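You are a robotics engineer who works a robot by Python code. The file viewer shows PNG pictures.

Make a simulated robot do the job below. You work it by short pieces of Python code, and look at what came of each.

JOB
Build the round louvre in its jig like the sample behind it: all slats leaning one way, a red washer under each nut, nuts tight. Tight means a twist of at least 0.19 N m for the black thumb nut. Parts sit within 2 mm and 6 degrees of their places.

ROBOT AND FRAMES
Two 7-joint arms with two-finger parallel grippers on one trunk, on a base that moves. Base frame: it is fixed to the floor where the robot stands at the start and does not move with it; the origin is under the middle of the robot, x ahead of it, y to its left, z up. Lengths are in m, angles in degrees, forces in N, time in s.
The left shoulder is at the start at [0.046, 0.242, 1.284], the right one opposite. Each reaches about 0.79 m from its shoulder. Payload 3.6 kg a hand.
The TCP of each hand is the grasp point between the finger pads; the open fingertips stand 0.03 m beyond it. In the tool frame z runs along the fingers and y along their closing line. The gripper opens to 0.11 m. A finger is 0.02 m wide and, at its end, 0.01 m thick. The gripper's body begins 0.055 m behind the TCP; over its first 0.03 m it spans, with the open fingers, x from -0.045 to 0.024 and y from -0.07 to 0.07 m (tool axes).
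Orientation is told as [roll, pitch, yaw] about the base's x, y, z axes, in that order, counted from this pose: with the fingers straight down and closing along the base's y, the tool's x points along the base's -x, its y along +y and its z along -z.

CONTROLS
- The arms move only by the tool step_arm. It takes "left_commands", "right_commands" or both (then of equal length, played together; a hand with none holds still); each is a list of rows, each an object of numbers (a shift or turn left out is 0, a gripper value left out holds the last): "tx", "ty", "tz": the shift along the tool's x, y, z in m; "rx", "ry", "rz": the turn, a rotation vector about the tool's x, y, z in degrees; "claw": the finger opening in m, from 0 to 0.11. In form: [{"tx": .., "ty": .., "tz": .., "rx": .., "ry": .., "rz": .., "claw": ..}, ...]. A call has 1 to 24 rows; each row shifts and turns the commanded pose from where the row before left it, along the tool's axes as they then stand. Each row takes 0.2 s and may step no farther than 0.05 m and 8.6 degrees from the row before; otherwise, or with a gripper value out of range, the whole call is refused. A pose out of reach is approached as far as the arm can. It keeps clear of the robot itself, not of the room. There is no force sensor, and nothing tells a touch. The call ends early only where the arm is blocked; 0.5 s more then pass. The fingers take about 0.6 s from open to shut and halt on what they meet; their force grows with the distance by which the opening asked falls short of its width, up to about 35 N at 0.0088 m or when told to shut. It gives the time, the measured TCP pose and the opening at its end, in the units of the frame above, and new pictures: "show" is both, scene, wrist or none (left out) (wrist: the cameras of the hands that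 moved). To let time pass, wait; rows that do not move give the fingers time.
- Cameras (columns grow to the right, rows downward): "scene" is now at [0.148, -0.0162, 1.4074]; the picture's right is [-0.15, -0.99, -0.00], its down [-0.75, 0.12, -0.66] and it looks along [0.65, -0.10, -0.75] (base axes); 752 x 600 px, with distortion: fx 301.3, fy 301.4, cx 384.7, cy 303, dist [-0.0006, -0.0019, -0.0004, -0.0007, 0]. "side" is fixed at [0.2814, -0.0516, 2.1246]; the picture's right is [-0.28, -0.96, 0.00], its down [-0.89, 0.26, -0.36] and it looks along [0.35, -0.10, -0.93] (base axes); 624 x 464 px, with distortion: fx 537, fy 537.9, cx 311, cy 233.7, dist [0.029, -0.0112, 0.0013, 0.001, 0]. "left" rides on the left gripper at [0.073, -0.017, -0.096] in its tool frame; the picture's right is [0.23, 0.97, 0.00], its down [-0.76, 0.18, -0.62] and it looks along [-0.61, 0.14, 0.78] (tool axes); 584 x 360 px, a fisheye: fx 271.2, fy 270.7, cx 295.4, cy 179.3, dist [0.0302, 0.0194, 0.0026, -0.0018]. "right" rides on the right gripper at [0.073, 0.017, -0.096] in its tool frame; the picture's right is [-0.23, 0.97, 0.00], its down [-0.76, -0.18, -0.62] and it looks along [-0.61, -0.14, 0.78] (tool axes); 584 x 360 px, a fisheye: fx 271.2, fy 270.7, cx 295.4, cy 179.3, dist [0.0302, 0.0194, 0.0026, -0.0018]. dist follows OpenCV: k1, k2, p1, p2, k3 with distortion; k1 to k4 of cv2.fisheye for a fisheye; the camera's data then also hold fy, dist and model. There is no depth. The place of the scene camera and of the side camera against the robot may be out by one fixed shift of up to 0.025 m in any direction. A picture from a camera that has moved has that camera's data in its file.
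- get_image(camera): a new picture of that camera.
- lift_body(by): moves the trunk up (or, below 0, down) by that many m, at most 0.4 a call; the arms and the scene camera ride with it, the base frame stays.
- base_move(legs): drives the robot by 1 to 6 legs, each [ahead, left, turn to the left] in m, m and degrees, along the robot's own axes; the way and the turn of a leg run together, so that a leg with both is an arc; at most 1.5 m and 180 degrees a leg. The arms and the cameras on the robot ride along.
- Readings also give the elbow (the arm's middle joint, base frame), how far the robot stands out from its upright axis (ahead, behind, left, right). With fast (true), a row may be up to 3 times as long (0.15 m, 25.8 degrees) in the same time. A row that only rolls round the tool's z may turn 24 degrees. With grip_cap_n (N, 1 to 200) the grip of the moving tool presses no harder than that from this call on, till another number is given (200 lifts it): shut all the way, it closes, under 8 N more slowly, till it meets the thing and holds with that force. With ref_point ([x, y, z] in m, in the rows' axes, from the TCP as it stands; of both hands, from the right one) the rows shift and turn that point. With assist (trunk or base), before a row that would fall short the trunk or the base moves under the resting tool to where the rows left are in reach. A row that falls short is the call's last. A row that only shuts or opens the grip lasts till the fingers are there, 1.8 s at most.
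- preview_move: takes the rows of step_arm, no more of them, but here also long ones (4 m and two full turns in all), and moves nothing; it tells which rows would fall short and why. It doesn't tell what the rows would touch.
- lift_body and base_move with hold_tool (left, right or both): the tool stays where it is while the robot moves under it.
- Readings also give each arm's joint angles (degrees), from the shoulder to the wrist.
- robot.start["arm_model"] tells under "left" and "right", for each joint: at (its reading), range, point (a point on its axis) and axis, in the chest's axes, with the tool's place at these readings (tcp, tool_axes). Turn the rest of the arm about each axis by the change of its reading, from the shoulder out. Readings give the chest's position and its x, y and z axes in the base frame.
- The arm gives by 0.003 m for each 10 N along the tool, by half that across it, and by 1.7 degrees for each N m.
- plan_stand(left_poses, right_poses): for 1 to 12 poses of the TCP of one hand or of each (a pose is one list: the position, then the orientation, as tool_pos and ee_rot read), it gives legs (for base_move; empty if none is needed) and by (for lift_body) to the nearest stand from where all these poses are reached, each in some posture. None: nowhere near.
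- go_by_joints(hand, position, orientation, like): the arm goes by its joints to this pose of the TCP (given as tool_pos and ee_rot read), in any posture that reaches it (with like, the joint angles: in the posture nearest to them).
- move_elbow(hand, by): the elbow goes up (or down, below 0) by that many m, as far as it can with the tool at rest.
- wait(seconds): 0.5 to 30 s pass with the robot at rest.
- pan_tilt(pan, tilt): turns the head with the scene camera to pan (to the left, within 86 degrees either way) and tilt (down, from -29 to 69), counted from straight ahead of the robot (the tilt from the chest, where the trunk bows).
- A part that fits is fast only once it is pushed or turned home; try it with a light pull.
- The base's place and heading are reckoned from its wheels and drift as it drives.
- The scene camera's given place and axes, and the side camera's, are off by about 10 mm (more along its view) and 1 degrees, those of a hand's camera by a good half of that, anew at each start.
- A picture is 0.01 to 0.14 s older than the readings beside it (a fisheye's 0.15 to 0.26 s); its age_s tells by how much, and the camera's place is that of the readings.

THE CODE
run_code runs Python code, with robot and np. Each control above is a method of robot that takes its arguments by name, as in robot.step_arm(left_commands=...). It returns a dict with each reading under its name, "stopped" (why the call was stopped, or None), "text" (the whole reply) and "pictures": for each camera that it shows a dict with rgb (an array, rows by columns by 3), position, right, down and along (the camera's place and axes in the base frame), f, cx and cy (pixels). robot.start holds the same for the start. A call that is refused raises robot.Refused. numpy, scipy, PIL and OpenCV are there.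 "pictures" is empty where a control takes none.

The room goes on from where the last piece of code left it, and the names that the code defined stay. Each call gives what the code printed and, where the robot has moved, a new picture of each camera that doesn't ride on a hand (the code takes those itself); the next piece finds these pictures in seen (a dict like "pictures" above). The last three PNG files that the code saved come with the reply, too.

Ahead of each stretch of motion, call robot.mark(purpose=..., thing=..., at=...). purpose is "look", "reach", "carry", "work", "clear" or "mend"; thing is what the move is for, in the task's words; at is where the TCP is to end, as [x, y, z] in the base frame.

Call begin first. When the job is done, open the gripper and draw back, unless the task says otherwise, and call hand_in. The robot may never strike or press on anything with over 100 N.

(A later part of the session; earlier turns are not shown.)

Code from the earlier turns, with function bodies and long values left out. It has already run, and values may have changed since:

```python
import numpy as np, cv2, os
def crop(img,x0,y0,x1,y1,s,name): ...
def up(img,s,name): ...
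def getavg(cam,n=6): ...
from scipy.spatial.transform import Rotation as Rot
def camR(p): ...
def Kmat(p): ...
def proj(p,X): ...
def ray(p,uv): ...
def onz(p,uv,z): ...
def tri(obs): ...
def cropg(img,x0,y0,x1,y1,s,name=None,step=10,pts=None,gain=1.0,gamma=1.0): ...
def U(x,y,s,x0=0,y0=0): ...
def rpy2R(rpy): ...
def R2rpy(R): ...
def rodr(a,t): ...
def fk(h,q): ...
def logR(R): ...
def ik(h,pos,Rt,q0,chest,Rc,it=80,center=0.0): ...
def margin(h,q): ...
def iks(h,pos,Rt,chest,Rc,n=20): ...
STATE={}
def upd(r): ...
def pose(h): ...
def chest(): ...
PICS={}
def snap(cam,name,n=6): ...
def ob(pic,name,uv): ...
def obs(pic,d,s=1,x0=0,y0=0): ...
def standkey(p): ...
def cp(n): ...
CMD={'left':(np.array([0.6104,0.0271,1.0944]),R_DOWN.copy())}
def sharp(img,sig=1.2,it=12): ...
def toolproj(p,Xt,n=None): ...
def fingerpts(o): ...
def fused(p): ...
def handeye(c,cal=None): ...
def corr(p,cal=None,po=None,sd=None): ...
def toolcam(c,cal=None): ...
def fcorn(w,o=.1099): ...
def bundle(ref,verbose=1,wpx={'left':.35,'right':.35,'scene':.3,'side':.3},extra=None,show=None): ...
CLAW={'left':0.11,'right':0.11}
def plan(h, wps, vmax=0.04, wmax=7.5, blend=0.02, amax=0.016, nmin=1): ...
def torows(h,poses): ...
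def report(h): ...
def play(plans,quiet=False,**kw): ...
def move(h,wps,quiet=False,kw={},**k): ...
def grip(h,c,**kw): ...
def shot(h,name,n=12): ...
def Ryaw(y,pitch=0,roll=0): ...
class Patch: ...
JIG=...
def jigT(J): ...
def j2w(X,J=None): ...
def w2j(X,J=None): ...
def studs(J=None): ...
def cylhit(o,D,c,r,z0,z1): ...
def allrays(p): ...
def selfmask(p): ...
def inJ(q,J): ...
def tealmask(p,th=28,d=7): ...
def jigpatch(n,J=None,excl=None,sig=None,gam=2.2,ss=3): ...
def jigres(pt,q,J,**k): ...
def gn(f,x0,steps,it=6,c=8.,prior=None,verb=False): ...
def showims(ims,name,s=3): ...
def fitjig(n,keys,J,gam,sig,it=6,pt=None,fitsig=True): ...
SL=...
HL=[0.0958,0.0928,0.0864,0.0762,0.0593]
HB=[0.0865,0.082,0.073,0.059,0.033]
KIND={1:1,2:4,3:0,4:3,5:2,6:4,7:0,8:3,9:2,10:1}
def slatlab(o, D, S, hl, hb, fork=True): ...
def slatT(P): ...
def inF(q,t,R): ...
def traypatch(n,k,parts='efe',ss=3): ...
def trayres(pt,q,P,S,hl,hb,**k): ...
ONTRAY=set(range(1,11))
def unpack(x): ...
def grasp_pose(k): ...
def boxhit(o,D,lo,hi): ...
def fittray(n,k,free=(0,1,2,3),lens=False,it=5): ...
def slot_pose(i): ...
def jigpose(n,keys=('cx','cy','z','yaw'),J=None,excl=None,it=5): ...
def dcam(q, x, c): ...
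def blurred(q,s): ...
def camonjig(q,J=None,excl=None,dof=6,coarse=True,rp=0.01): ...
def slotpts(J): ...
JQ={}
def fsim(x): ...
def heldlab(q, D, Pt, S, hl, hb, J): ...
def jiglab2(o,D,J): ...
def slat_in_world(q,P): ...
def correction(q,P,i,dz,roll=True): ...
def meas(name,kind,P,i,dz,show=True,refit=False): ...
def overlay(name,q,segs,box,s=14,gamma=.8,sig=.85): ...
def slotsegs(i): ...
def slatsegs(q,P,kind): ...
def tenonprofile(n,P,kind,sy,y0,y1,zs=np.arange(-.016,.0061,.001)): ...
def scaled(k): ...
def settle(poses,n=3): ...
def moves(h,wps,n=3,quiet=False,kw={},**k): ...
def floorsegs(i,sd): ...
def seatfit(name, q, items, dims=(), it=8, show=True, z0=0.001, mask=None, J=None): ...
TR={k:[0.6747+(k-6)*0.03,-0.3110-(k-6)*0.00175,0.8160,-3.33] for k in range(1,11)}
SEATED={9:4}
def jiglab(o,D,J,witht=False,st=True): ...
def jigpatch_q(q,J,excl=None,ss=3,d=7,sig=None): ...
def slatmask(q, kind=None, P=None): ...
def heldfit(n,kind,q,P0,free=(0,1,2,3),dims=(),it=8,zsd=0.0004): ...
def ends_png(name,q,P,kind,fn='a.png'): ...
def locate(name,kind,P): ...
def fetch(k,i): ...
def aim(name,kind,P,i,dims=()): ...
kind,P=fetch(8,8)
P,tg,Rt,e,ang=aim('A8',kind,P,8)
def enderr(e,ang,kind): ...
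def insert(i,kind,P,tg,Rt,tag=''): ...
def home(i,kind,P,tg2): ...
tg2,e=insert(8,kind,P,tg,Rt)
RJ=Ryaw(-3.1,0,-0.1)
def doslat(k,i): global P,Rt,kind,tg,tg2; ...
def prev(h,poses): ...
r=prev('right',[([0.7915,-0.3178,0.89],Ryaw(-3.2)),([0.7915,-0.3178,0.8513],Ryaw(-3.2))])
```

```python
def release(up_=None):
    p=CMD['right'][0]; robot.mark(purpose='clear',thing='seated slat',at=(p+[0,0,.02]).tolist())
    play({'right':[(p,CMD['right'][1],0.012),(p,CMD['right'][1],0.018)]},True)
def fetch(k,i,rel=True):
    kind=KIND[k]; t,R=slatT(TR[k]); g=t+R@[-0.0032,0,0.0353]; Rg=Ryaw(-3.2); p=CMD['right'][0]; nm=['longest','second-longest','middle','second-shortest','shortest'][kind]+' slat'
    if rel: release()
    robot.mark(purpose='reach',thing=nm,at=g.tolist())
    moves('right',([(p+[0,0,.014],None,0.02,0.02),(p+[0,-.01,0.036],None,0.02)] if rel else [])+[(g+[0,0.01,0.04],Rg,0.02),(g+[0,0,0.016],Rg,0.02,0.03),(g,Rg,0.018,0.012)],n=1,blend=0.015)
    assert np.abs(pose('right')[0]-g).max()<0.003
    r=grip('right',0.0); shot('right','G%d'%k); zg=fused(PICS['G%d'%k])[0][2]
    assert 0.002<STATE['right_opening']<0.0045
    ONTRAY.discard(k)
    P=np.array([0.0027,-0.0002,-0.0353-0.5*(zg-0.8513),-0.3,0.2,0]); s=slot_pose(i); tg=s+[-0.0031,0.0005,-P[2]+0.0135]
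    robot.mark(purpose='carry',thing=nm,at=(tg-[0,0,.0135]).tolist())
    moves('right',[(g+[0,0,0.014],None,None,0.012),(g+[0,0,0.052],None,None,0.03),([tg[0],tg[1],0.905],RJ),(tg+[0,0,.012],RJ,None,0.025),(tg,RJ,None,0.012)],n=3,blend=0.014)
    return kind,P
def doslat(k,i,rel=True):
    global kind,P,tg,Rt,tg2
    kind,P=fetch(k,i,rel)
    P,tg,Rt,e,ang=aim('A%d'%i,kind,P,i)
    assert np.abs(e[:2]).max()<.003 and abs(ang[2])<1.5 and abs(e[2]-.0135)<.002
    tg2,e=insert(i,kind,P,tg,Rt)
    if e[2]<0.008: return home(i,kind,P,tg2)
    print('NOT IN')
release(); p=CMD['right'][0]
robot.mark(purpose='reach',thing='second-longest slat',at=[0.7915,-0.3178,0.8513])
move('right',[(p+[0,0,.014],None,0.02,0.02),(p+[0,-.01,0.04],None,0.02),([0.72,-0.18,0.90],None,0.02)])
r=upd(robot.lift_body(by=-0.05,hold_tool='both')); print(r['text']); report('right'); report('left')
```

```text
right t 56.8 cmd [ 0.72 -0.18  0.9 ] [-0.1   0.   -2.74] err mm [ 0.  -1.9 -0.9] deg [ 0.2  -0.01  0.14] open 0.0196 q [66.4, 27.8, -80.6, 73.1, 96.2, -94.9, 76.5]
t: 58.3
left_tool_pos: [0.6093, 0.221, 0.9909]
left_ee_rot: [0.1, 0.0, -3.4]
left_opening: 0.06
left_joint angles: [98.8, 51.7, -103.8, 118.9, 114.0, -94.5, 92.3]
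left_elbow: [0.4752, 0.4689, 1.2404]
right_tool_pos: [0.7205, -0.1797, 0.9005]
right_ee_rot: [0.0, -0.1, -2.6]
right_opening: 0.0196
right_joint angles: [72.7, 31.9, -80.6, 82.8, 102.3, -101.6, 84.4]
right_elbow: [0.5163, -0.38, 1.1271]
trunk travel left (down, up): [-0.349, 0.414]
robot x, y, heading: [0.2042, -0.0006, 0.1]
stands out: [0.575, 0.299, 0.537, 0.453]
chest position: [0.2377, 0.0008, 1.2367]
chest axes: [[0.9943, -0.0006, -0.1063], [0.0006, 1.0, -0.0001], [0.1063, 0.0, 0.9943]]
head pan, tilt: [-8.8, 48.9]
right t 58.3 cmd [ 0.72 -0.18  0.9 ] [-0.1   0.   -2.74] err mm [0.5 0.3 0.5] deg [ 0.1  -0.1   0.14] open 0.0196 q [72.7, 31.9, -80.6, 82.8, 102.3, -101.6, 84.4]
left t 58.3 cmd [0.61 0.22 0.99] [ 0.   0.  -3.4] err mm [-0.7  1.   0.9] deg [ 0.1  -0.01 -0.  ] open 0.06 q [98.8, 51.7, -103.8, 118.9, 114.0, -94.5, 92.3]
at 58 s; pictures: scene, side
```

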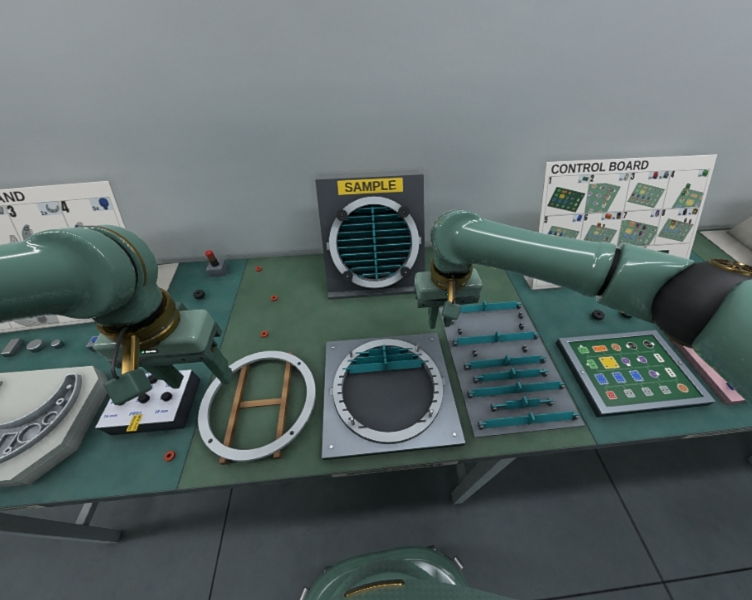

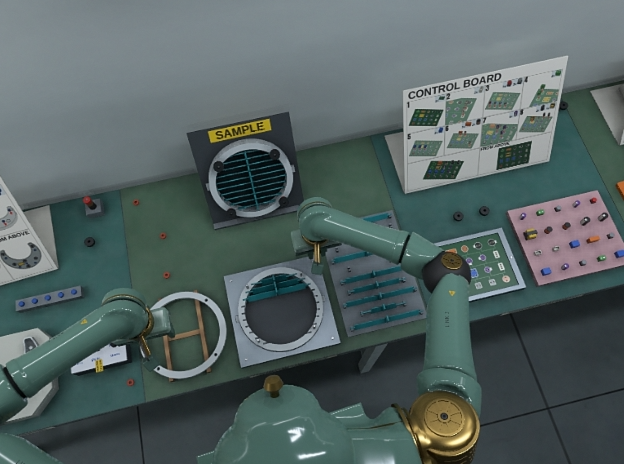

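```python
doslat(10,6,rel=False)
```

```text
right t 60.4 cmd [ 0.7915 -0.3178  0.8513] [ 0.   0.  -3.2] err mm [-0.2 -1.2  1.6] deg [0.21 0.09 0.1 ] open 0.0174 q [69.8, 29.4, -72.9, 46.9, 98.5, -92.1, 46.6]
right t 61.0 cmd [ 0.7915 -0.3178  0.8513] [ 0.   0.  -3.2] err mm [-0.2 -1.   1.7] deg [ 0.1  -0.01  0.1 ] open 0.003 q [69.8, 29.5, -73.0, 47.2, 98.3, -92.0, 46.8]
right t 64.5 cmd [ 0.6513 -0.0589  0.8705] [-0.1  0.  -3.1] err mm [ 1.2 -0.9 -0.2] deg [ 0.09 -0.11  0.  ] open 0.003 q [70.8, 19.7, -87.7, 89.7, 97.1, -100.8, 105.2]
A6 jig rms 6.4 cam off [ 1.1  0.1 -0.1] [ 0.13  0.   -0.11]
held [  2.06   0.15 -35.94] -0.37 hl 93.58 nominal 93.39999999999999 hb 83.1 rms 6.7
slat-slot mm [ 0.64  0.86 13.12] deg [ 0.3  -0.1  -0.29]
B60 jig rms 6.2 cam off [0.5 0.4 0. ] [ 0.08 -0.04 -0.13]
slat-slot mm [-0.57  0.26 10.88] deg [ 0.28 -0.09 -0.33]
ends [-0.03 -1.1 ]
B61 jig rms 6.5 cam off [0.6 1.  0.9] [ 0.16 -0.08 -0.16]
slat-slot mm [-0.16  0.32 11.37] deg [ 0.34 -0.04  0.21]
ends [-0.5   0.19]
I6 jig rms 5.6 cam off [ 1.1 -0.   0.2] [ 0.07  0.02 -0.21]
slat-slot mm [ 0.16 -0.13  5.58] deg [ 0.22  0.04 -0.02]
ends [0.2  0.12]
right t 68.3 cmd [ 0.6512 -0.0602  0.8466] [-0.1   0.   -2.64] err mm [1.8 1.1 9.6] deg [-0.02 -0.4  -0.06] open 0.003 q [69.3, 19.3, -87.7, 88.1, 95.0, -99.3, 103.1]
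H6 jig rms 5.4 cam off [-0.1  0.3  0.3] [-0.    0.   -0.32]
slat-slot mm [-0.06  0.09  0.34] deg [ 0.2  -0.42 -0.1 ]
right t 69.4 cmd [ 0.6512 -0.0602  0.8609] [-0.1   0.   -2.64] err mm [1.5 0.7 0.5] deg [ 0.1  -0.   -0.16] open 0.003 q [69.8, 19.5, -87.8, 88.6, 95.9, -99.7, 103.6]
U6 jig rms 5.6 cam off [ 0.3  0.8 -0.6] [ 0.03  0.06 -0.32]
slat-slot mm [0.18 0.21 2.75] deg [ 0.3   0.04 -0.13]
U6 slot 6 dx,dy,dz mm [-0.5   0.24  2.1 ] yaw -0.06 [] rms 11.6
at 69 s; pictures: scene, side, b.png, a.png
```

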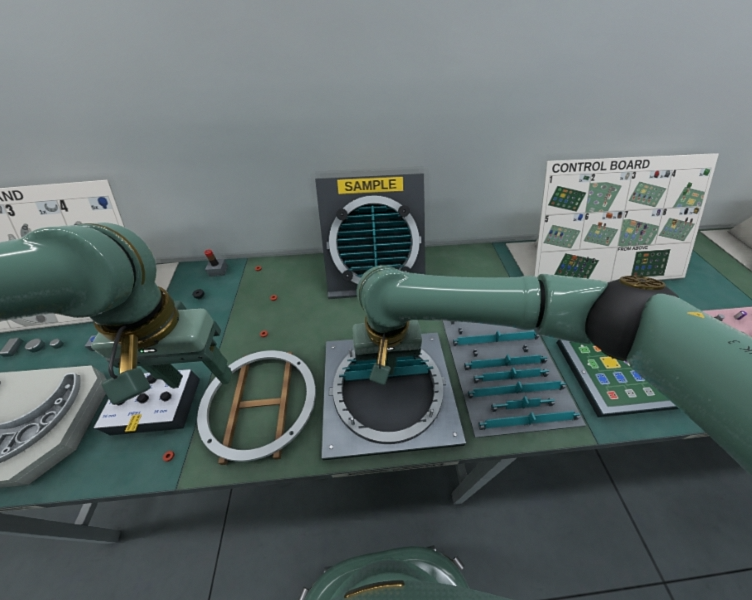

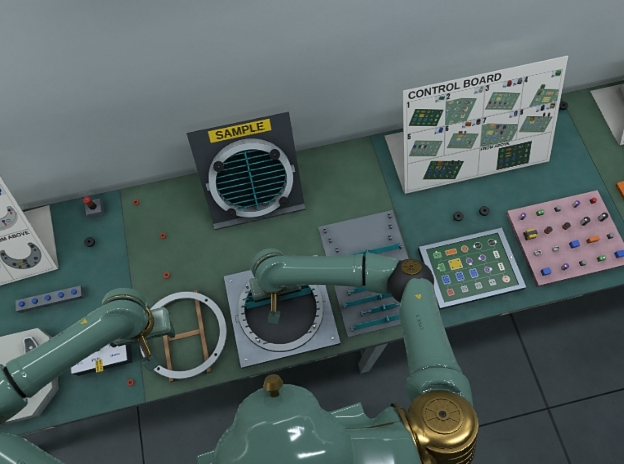

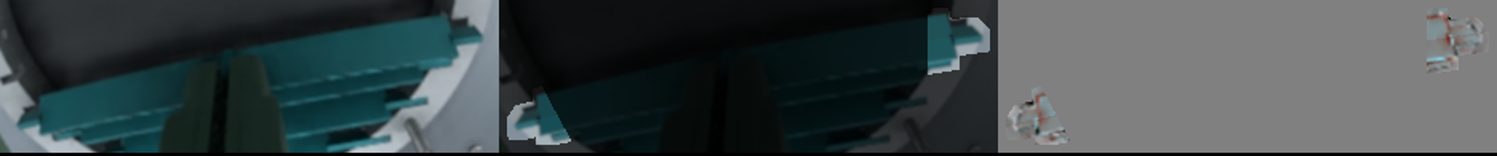

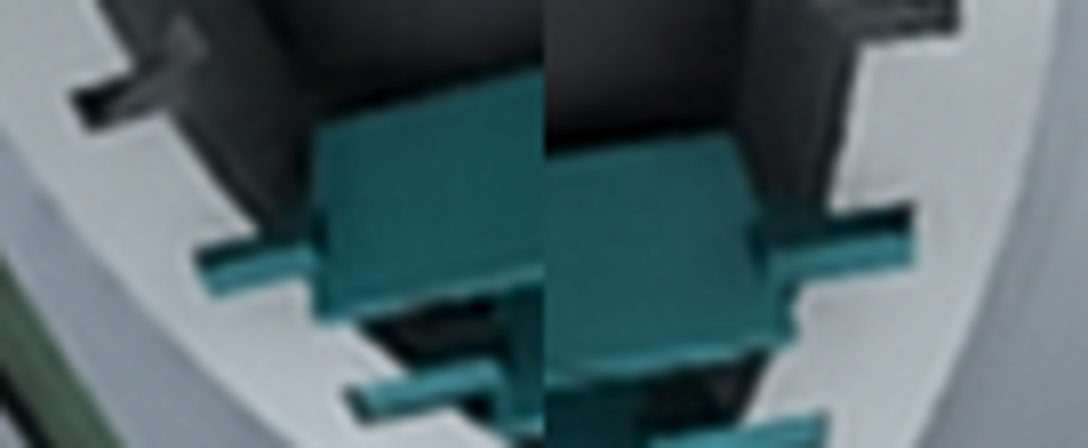

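```python
SEATED.pop(6)
robot.mark(purpose='mend',thing='second-longest slat',at=tg2.tolist())
moves('right',[(tg2+[0,0,0.0125],None,None,0.005)],n=2)
q=locate('M6',kind,P); tg,Rt,e,ang=correction(q,P,6,0.0,roll=False); print(enderr(e,ang,kind))
for n in ['A8','U8','U7','H6','U6','M6']: seatfit(n,JQ[n],[(j,SEATED[j]) for j in (9,8,7) if j>int(n[1])],show=False,mask=cv2.dilate((heldlab(JQ[n],allrays(JQ[n]).astype(np.float32),P,SL,HL[{'8':3,'7':2,'6':1}[n[1]]],HB[{'8':3,'7':2,'6':1}[n[1]]],JIG).reshape(360,584)>0).astype(np.uint8),np.ones((7,7),np.uint8))>0)
up(sharp(PICS['M6']['rgb'],.85)[80:260,130:450],4.5,'a.png')
```

```text
right t 70.5 cmd [ 0.6512 -0.0602  0.8706] [-0.1   0.   -2.64] err mm [ 0.7 -1.  -0. ] deg [ 0.    0.   -0.16] open 0.003 q [70.8, 19.9, -87.7, 89.9, 97.2, -100.8, 104.6]
M6 jig rms 6.3 cam off [ 0.6  0.9 -1.1] [ 0.19 -0.   -0.3 ]
slat-slot mm [ 0.15 -0.34 12.55] deg [ 0.35 -0.05 -0.04]
[0.2113 0.0824]
A8 slot 9 dx,dy,dz mm [-0.39 -0.52  1.98] yaw 0.08 [] rms 5.5
U8 slot 9 dx,dy,dz mm [ 0.05 -0.01  0.75] yaw 0.03 [] rms 8.0
U7 slot 9 dx,dy,dz mm [ 0.25 -0.12  1.24] yaw 0.09 [] rms 7.2
U7 slot 8 dx,dy,dz mm [0.13 0.09 1.02] yaw 0.04 [] rms 8.6
9 not seen at both ends
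H6 slot 8 dx,dy,dz mm [ 0.16 -0.07  1.5 ] yaw -0.06 [] rms 5.3
H6 slot 7 dx,dy,dz mm [0.39 0.05 0.88] yaw 0.05 [] rms 2.5
9 not seen at both ends
U6 slot 8 dx,dy,dz mm [0.16 0.   1.2 ] yaw 0.08 [] rms 6.8
U6 slot 7 dx,dy,dz mm [ 0.44 -0.11  0.87] yaw 0.02 [] rms 2.6
9 not seen at both ends
M6 slot 8 dx,dy,dz mm [0.15 0.04 0.68] yaw 0.13 [] rms 6.5
M6 slot 7 dx,dy,dz mm [-0.04 -0.74  1.78] yaw -0.05 [] rms 2.6
at 71 s; pictures: scene, side, a.png
```

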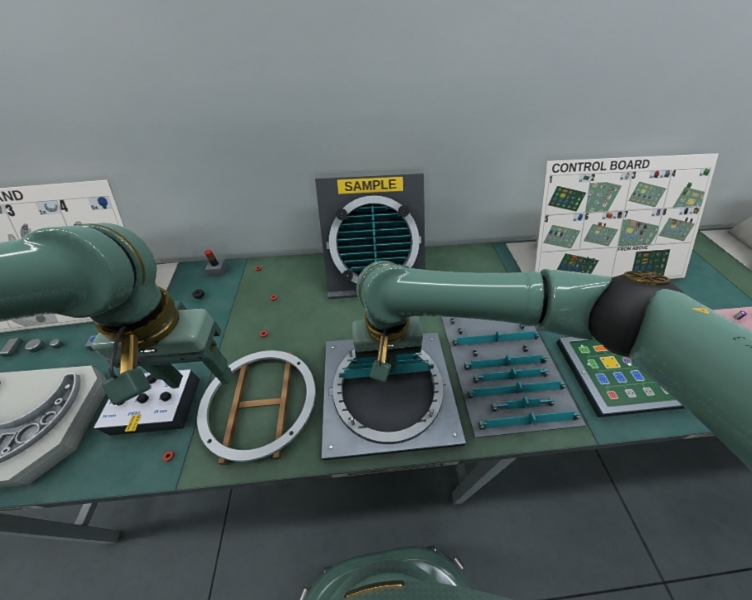

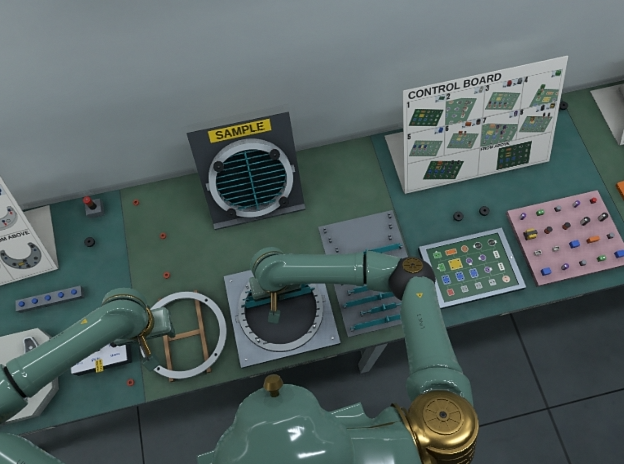

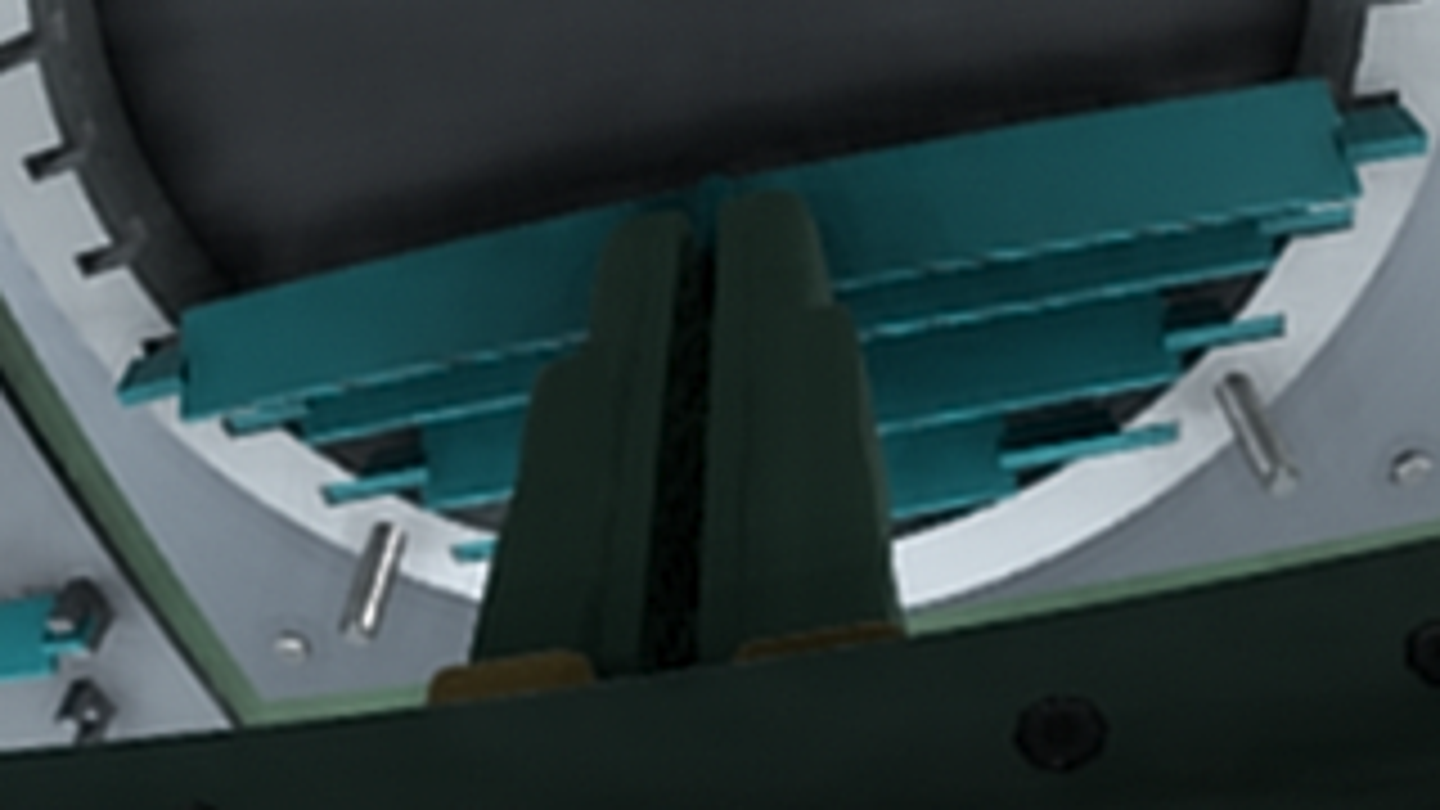

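```python
def home(i,kind,P,tg2,over=0.013):
    robot.mark(purpose='work',thing='slat in its slots',at=tg2.tolist())
    moves('right',[(tg2+[0,0,-over],None,None,0.005)],n=2)
    q=locate('H%d'%i,kind,P); _,_,e1,_=correction(q,P,i,0.0,roll=False)
    moves('right',[(tg2+[0,0,0.003],None,None,0.008)],n=2)
    q=locate('U%d'%i,kind,P); _,_,e2,_=correction(q,P,i,0.0,roll=False); ends_png('U%d'%i,q,P,kind)
    ok=(e2[2]-e1[2])<0.0011 and e1[2]<0.0014; print('HOLDS' if ok else 'FREED')
    if ok: SEATED[i]=kind
    return ok
moves('right',[(tg+[0,0,0.011],None,None,0.002),(tg+[0,0,0.006],None,None,0.002)],blend=0.0003,n=2,quiet=True)
q=locate('I6b',kind,P); tg2,_,e,ang=correction(q,P,6,0.0,roll=False)
if e[2]<.008: home(6,kind,P,tg2)
```

```text
I6b jig rms 5.9 cam off [ 1.7  0.2 -0.6] [ 0.05  0.   -0.3 ]
slat-slot mm [-0.14  0.24  6.64] deg [ 0.26 -0.12 -0.19]
right t 73.3 cmd [ 0.6512 -0.0601  0.8445] [-0.1   0.   -2.64] err mm [-0.4  0.7 13.3] deg [ 0.2  -0.11 -0.16] open 0.003 q [69.3, 19.2, -87.8, 87.8, 95.1, -99.3, 103.0]
H6 jig rms 5.6 cam off [ 0.9  0.5 -0.5] [ 0.08 -0.08 -0.12]
slat-slot mm [-0.06  0.46  0.25] deg [ 0.3  -0.25  0.03]
right t 74.8 cmd [ 0.6512 -0.0601  0.8605] [-0.1   0.   -2.64] err mm [ 0.2  0.3 -0.8] deg [ 0.1  -0.   -0.16] open 0.003 q [69.8, 19.6, -87.9, 88.9, 95.6, -99.6, 103.8]
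U6 jig rms 5.4 cam off [ 0.5  1.  -0.3] [ 0.01 -0.05 -0.23]
slat-slot mm [-0.16  0.13  2.66] deg [ 0.25 -0.13 -0.06]
FREED
at 75 s; pictures: scene, side, a.png
```

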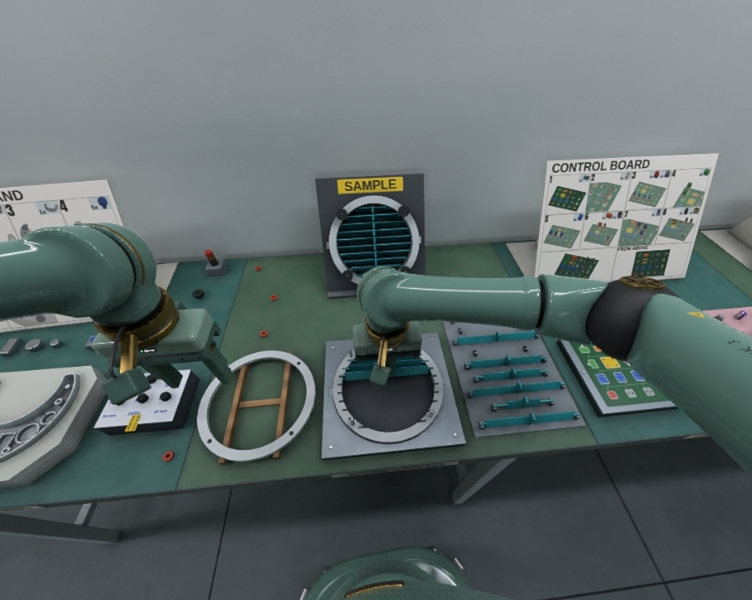

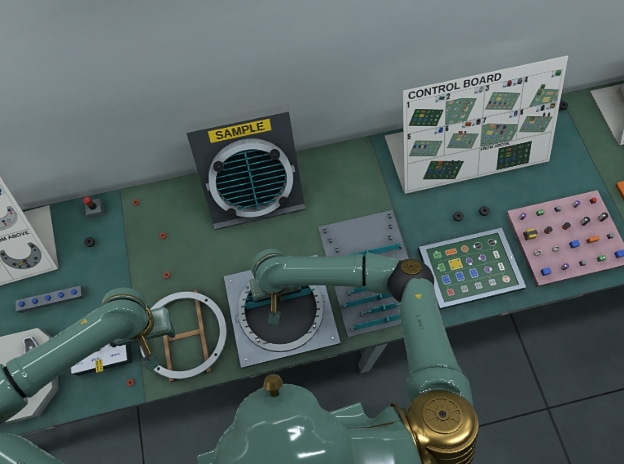

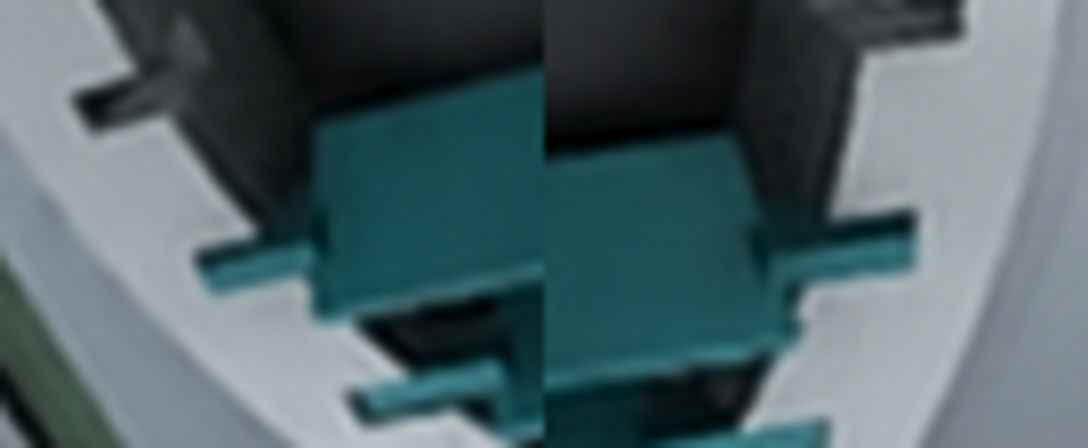

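```python
def retry(i,kind,P,tg2,h=0.028,tag='r'):
    robot.mark(purpose='mend',thing='slat that did not catch',at=tg2.tolist())
    moves('right',[(tg2+[0,0,0.012],None,None,0.006),(tg2+[0,0,h],None,None,0.015)],n=0,quiet=True)
    moves('right',[(tg2+[0,0,0.0118],None,None,0.012)],n=3,quiet=True)
    q=locate('M%d%s'%(i,tag),kind,P); tg,Rt,e,ang=correction(q,P,i,0.0,roll=False); ee=enderr(e,ang,kind); print(ee)
    if np.abs(ee).max()>1.0 or abs(e[1])>.0012: tg2,e=insert(i,kind,P,tg,Rt,tag)
    else:
        p,R=CMD['right']; g=0.7; tg[:2]=p[:2]+(tg[:2]-p[:2])*g; Rt=Rot.from_rotvec(logR(Rt@R.T)*g).as_matrix()@R
        moves('right',[(tg+[0,0,0.0108],Rt,None,0.0015),(tg+[0,0,0.006],Rt,None,0.002)],blend=0.0003,n=2,quiet=True)
        q=locate('I%d%s'%(i,tag),kind,P); tg2,_,e,ang=correction(q,P,i,0.0,roll=False)
    if e[2]<.008: return tg2,home(i,kind,P,tg2)
    print('NOT IN'); return tg2,False
tg2,ok=retry(6,kind,P,tg2)
```

```text
M6r jig rms 6.2 cam off [ 1.2 -0.  -0.6] [ 0.12 -0.   -0.14]
slat-slot mm [-0.3  -0.12 11.37] deg [ 0.32 -0.01  0.19]
[-0.6124  0.0157]
I6r jig rms 5.6 cam off [ 0.9 -0.4  0.2] [ 0.2  -0.05 -0.07]
slat-slot mm [0.18 0.13 6.43] deg [ 0.39 -0.05  0.08]
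right t 79.4 cmd [ 0.6512 -0.0601  0.8444] [-0.1   0.   -2.78] err mm [ 0.3  0.5 13.5] deg [ 0.08 -0.4  -0.02] open 0.003 q [69.5, 19.3, -88.0, 88.1, 95.0, -99.2, 103.3]
H6 jig rms 5.4 cam off [ 0.6  0.2 -0.4] [ 0.02 -0.03 -0.17]
slat-slot mm [-0.12 -0.13  0.2 ] deg [ 0.17 -0.43  0.01]
right t 80.5 cmd [ 0.6512 -0.0601  0.8604] [-0.1   0.   -2.78] err mm [ 0.6  0.4 -0.4] deg [ 0.    0.   -0.02] open 0.003 q [69.9, 19.7, -88.1, 89.0, 95.7, -99.5, 103.8]
U6 jig rms 5.7 cam off [0.4 0.1 0. ] [ 0.03 -0.04 -0.13]
slat-slot mm [-0.14 -0.02  2.85] deg [ 0.18 -0.13  0.07]
FREED
at 81 s; pictures: scene, side, a.png
```

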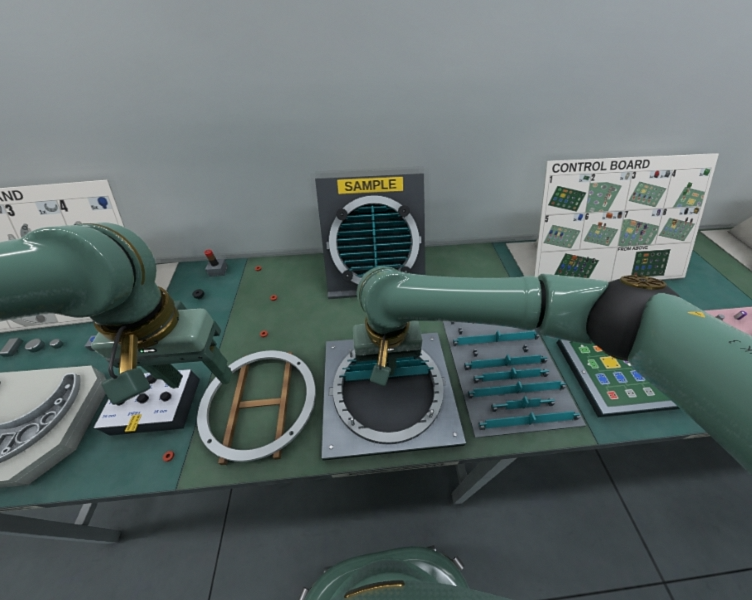

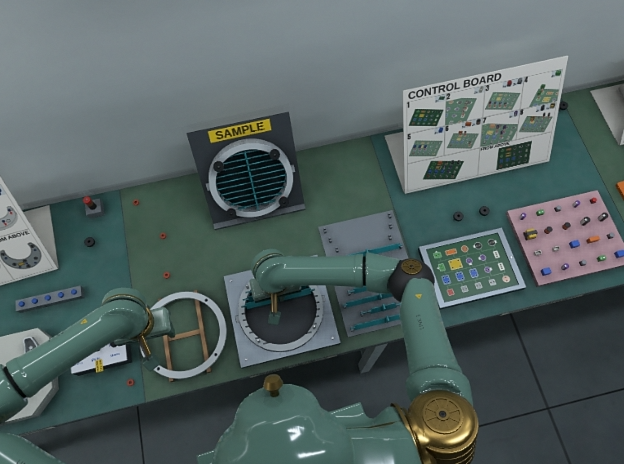

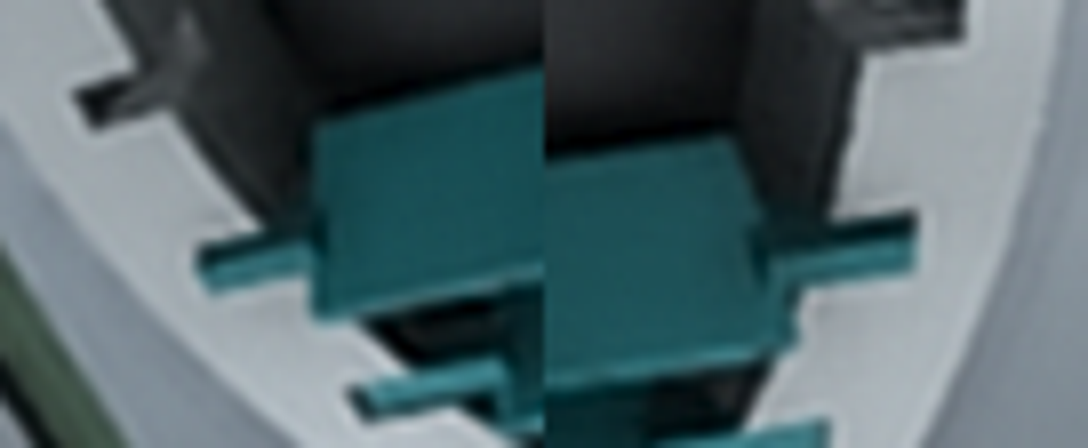

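```python
ims=[]
for n,i,kd in [('H8',8,3),('H7',7,2),('H6',6,1),('U6',6,1)]:
    q=JQ[n]; sh=sharp(PICS[n]['rgb'],.85); row=[]
    for sy in(-1,1):
        u=proj(q,j2w([(i-4.5)*JIG['pitch'],sy*(HL[kd]-.008),0]))[0].astype(int); row.append(sh[u[1]-20:u[1]+20,u[0]-32:u[0]+32])
    ims.append(np.concatenate(row,1)); seatfit(n,q,[(i,kd)],show=False)
showims(ims,'a.png',10)
for n in ['M6r','I6r','H6','U6']:
    P2,S,sg,rms,im=heldfit(n,1,JQ[n],P,free=(0,1,3),it=8); print(n,np.round(P2[:3]*1000,2),P2[3].round(2),rms)
print(P)
```

```text
H8 slot 8 dx,dy,dz mm [0.17 0.27 0.85] yaw 0.06 [] rms 11.3
H7 slot 7 dx,dy,dz mm [ 0.13  0.19 -0.  ] yaw 0.07 [] rms 2.0
H6 slot 6 dx,dy,dz mm [ 0.04 -0.64  0.01] yaw 0.05 [] rms 3.1
U6 slot 6 dx,dy,dz mm [-0.29  0.46  1.63] yaw -0.09 [] rms 11.6
M6r [  1.98   0.16 -35.81] -0.37 8.674095309885749
I6r [  2.03   0.3  -35.81] -0.48 8.56829254151899
H6 [  2.72  -0.64 -35.81] -0.06 11.302597293211821
U6 [  2.31  -0.49 -35.81] -0.43 10.790475032047096
[ 0.002   0.0002 -0.0358 -0.3662  0.2     0.    ]
at 81 s; pictures: a.png
```

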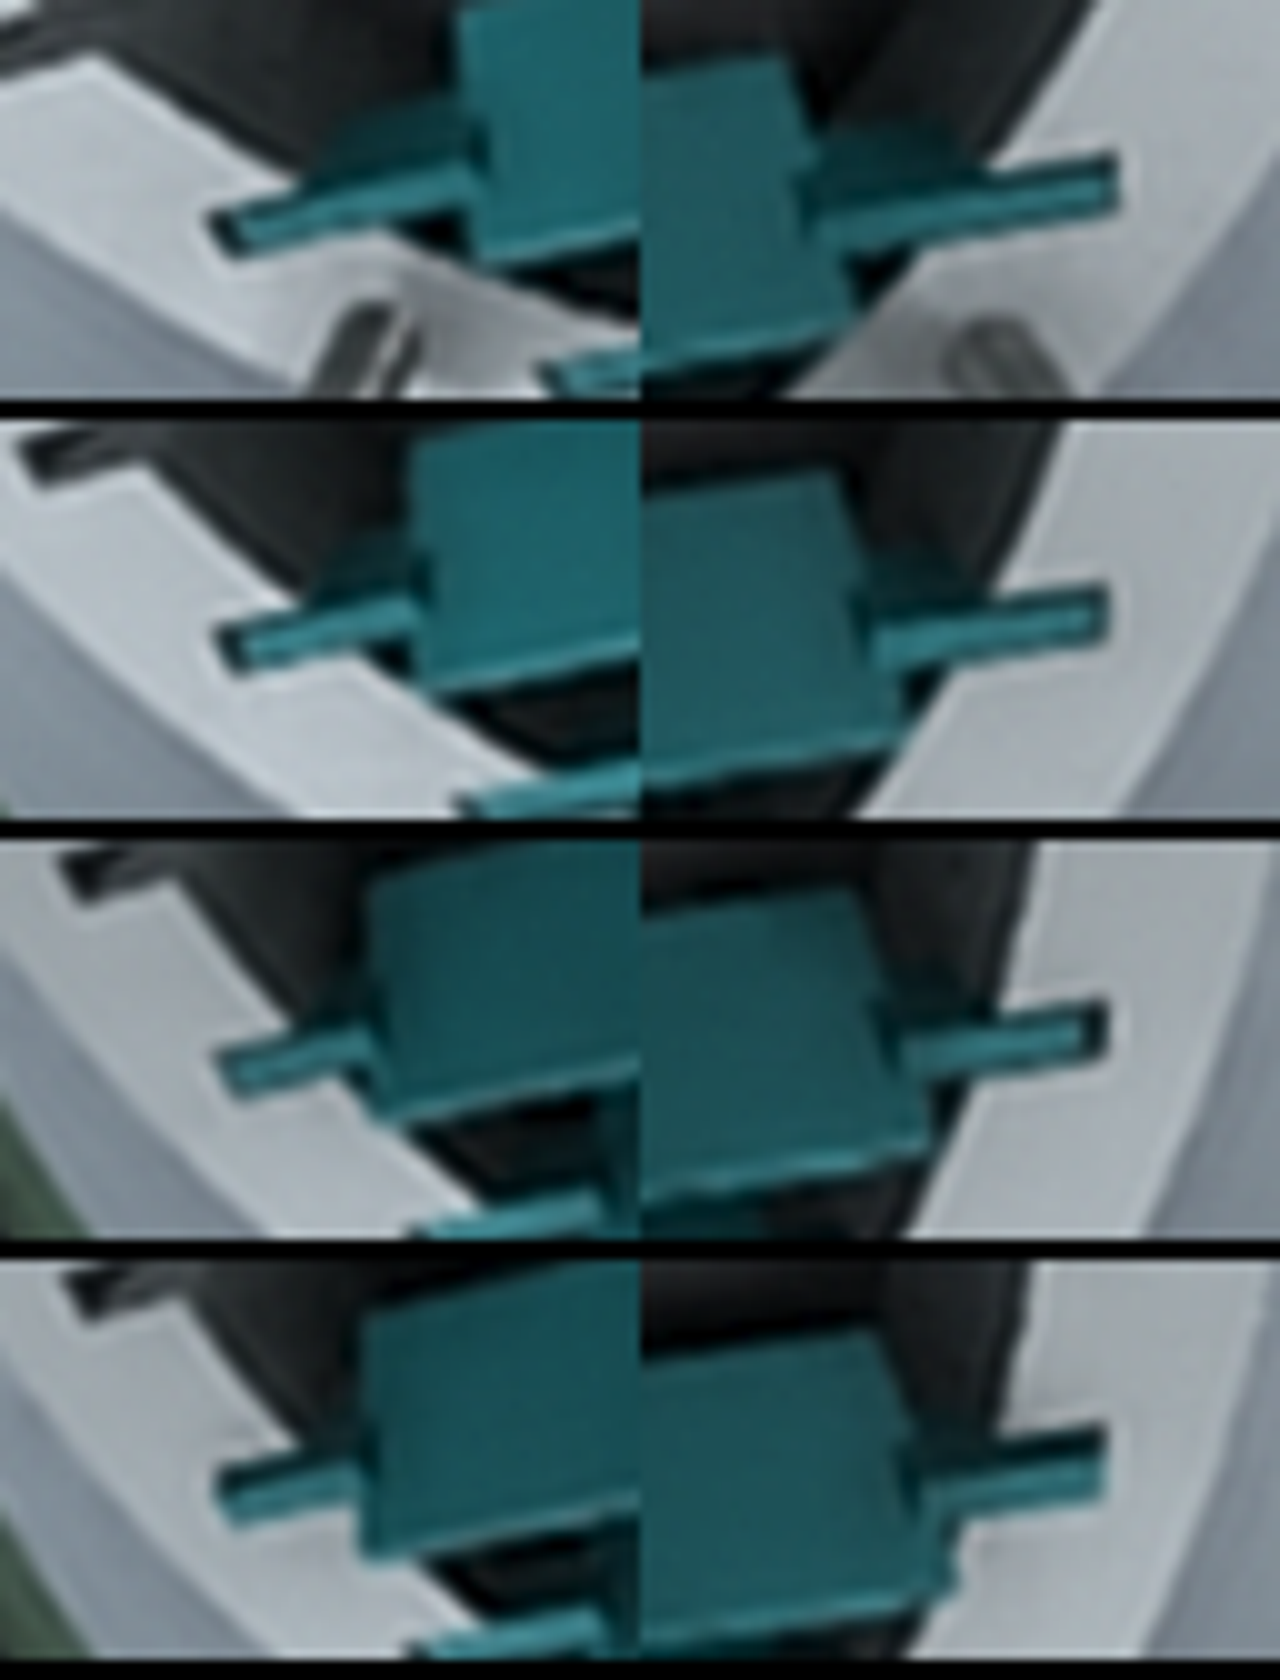

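```python
robot.mark(purpose='mend',thing='slat that did not catch',at=tg2.tolist())
moves('right',[(tg2+[0,0.0002,0.016],None,None,0.006)],n=0,quiet=True)
moves('right',[(tg2+[0,0.0003,0.0112],None,None,0.004)],n=2,quiet=True)
q=locate('M6s',kind,P); tg,Rt,e,ang=correction(q,P,6,0.0,roll=False); ee=enderr(e,ang,kind); print(ee)
p,R=CMD['right']; g=0.7; tg[:2]=p[:2]+(tg[:2]+[0,.0003]-p[:2])*g; Rt=Rot.from_rotvec(logR(Rt@R.T)*g).as_matrix()@R
moves('right',[(tg+[0,0,0.0106],Rt,None,0.0015),(tg+[0,0,0.004],Rt,None,0.002),(tg+[0,0,-0.001],Rt,None,0.003)],blend=0.0003,n=2)
q=locate('I6s',kind,P); tg2,_,e,ang=correction(q,P,6,0.0,roll=False)
```

```text
M6s jig rms 6.4 cam off [0.9 0.4 0. ] [ 0.12 -0.09 -0.05]
slat-slot mm [-0.74  0.52 11.53] deg [ 0.29 -0.05  0.18]
[-1.0275 -0.452 ]
right t 84.1 cmd [ 0.6517 -0.06    0.8561] [-0.1  0.  -2.9] err mm [-0.7  0.8  1.8] deg [-0.1   0.01  0.  ] open 0.003 q [69.7, 19.3, -88.2, 88.2, 95.6, -99.3, 103.7]
I6s jig rms 5.5 cam off [ 0.9  0.1 -0.2] [ 0.02 -0.07 -0.09]
slat-slot mm [-0.05  0.26  0.38] deg [ 0.08 -0.05 -0.13]
at 84 s; pictures: scene, side
```

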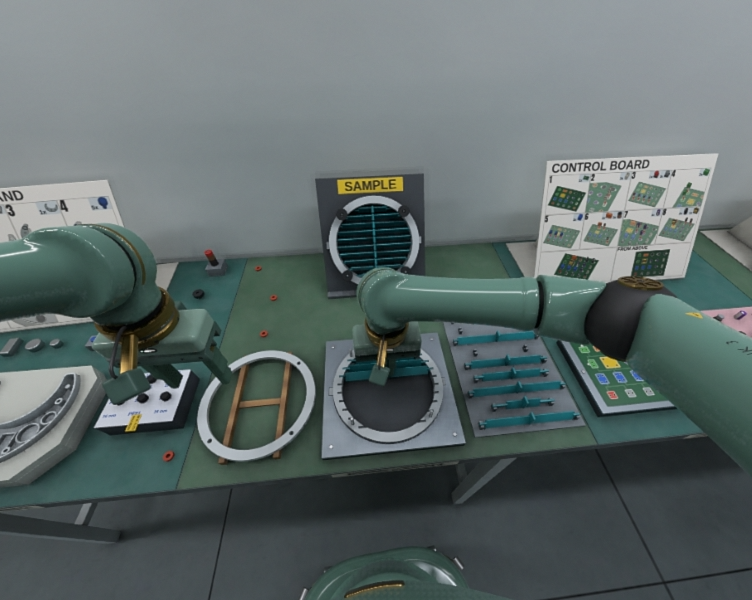

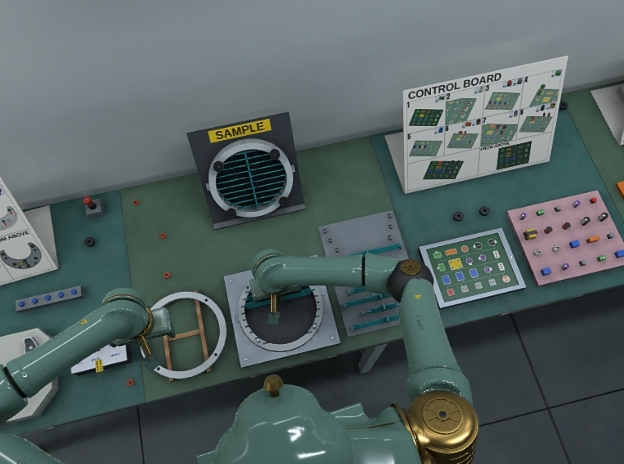

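```python
SE=dict(SEATED)
for n,kd,P0,se in [('A8',3,[.0031,-.0006,-.0355,.23,.3,0],{9:4}),('A7',2,[.0024,-.00035,-.0357,-.42,.3,0],{9:4,8:3}),('A6',1,P,SE),('M6s',1,P,SE)]:
    SEATED.clear(); SEATED.update(se)
    P2,S,sg,rms,im=heldfit(n,kd,JQ[n],P0,free=(0,1,3,5),dims=('hl','hb','th'),it=12); print(n,np.round(P2[:3]*1000,2),P2[3:].round(2),[round(S[a]*1000,2) for a in('hl','hb','th')],round(rms,1))
SEATED.clear(); SEATED.update(SE)
showims([sharp(PICS[n]['rgb'],.85)[85:200,140:460] for n in['A8','A7','A6']],'a.png',4.5)
showims([sharp(PICS[n]['rgb'],.85)[60:200,140:460] for n in['G8','G9','G10']],'b.png',4)
```

```text
A8 [  2.98  -0.63 -35.5 ] [ 0.2   0.3  -0.83] [np.float64(76.98), np.float64(60.26), np.float64(10.19)] 11.0
A7 [  2.35  -0.36 -35.7 ] [-0.42  0.3  -1.09] [np.float64(87.54), np.float64(74.77), np.float64(10.55)] 7.0
A6 [  1.98   0.18 -35.81] [-0.37  0.2  -0.69] [np.float64(93.45), np.float64(82.98), np.float64(10.09)] 7.2
M6s [  1.92  -0.02 -35.81] [-0.52  0.2  -3.09] [np.float64(93.56), np.float64(83.2), np.float64(11.69)] 8.4
at 84 s; pictures: a.png, b.png
```

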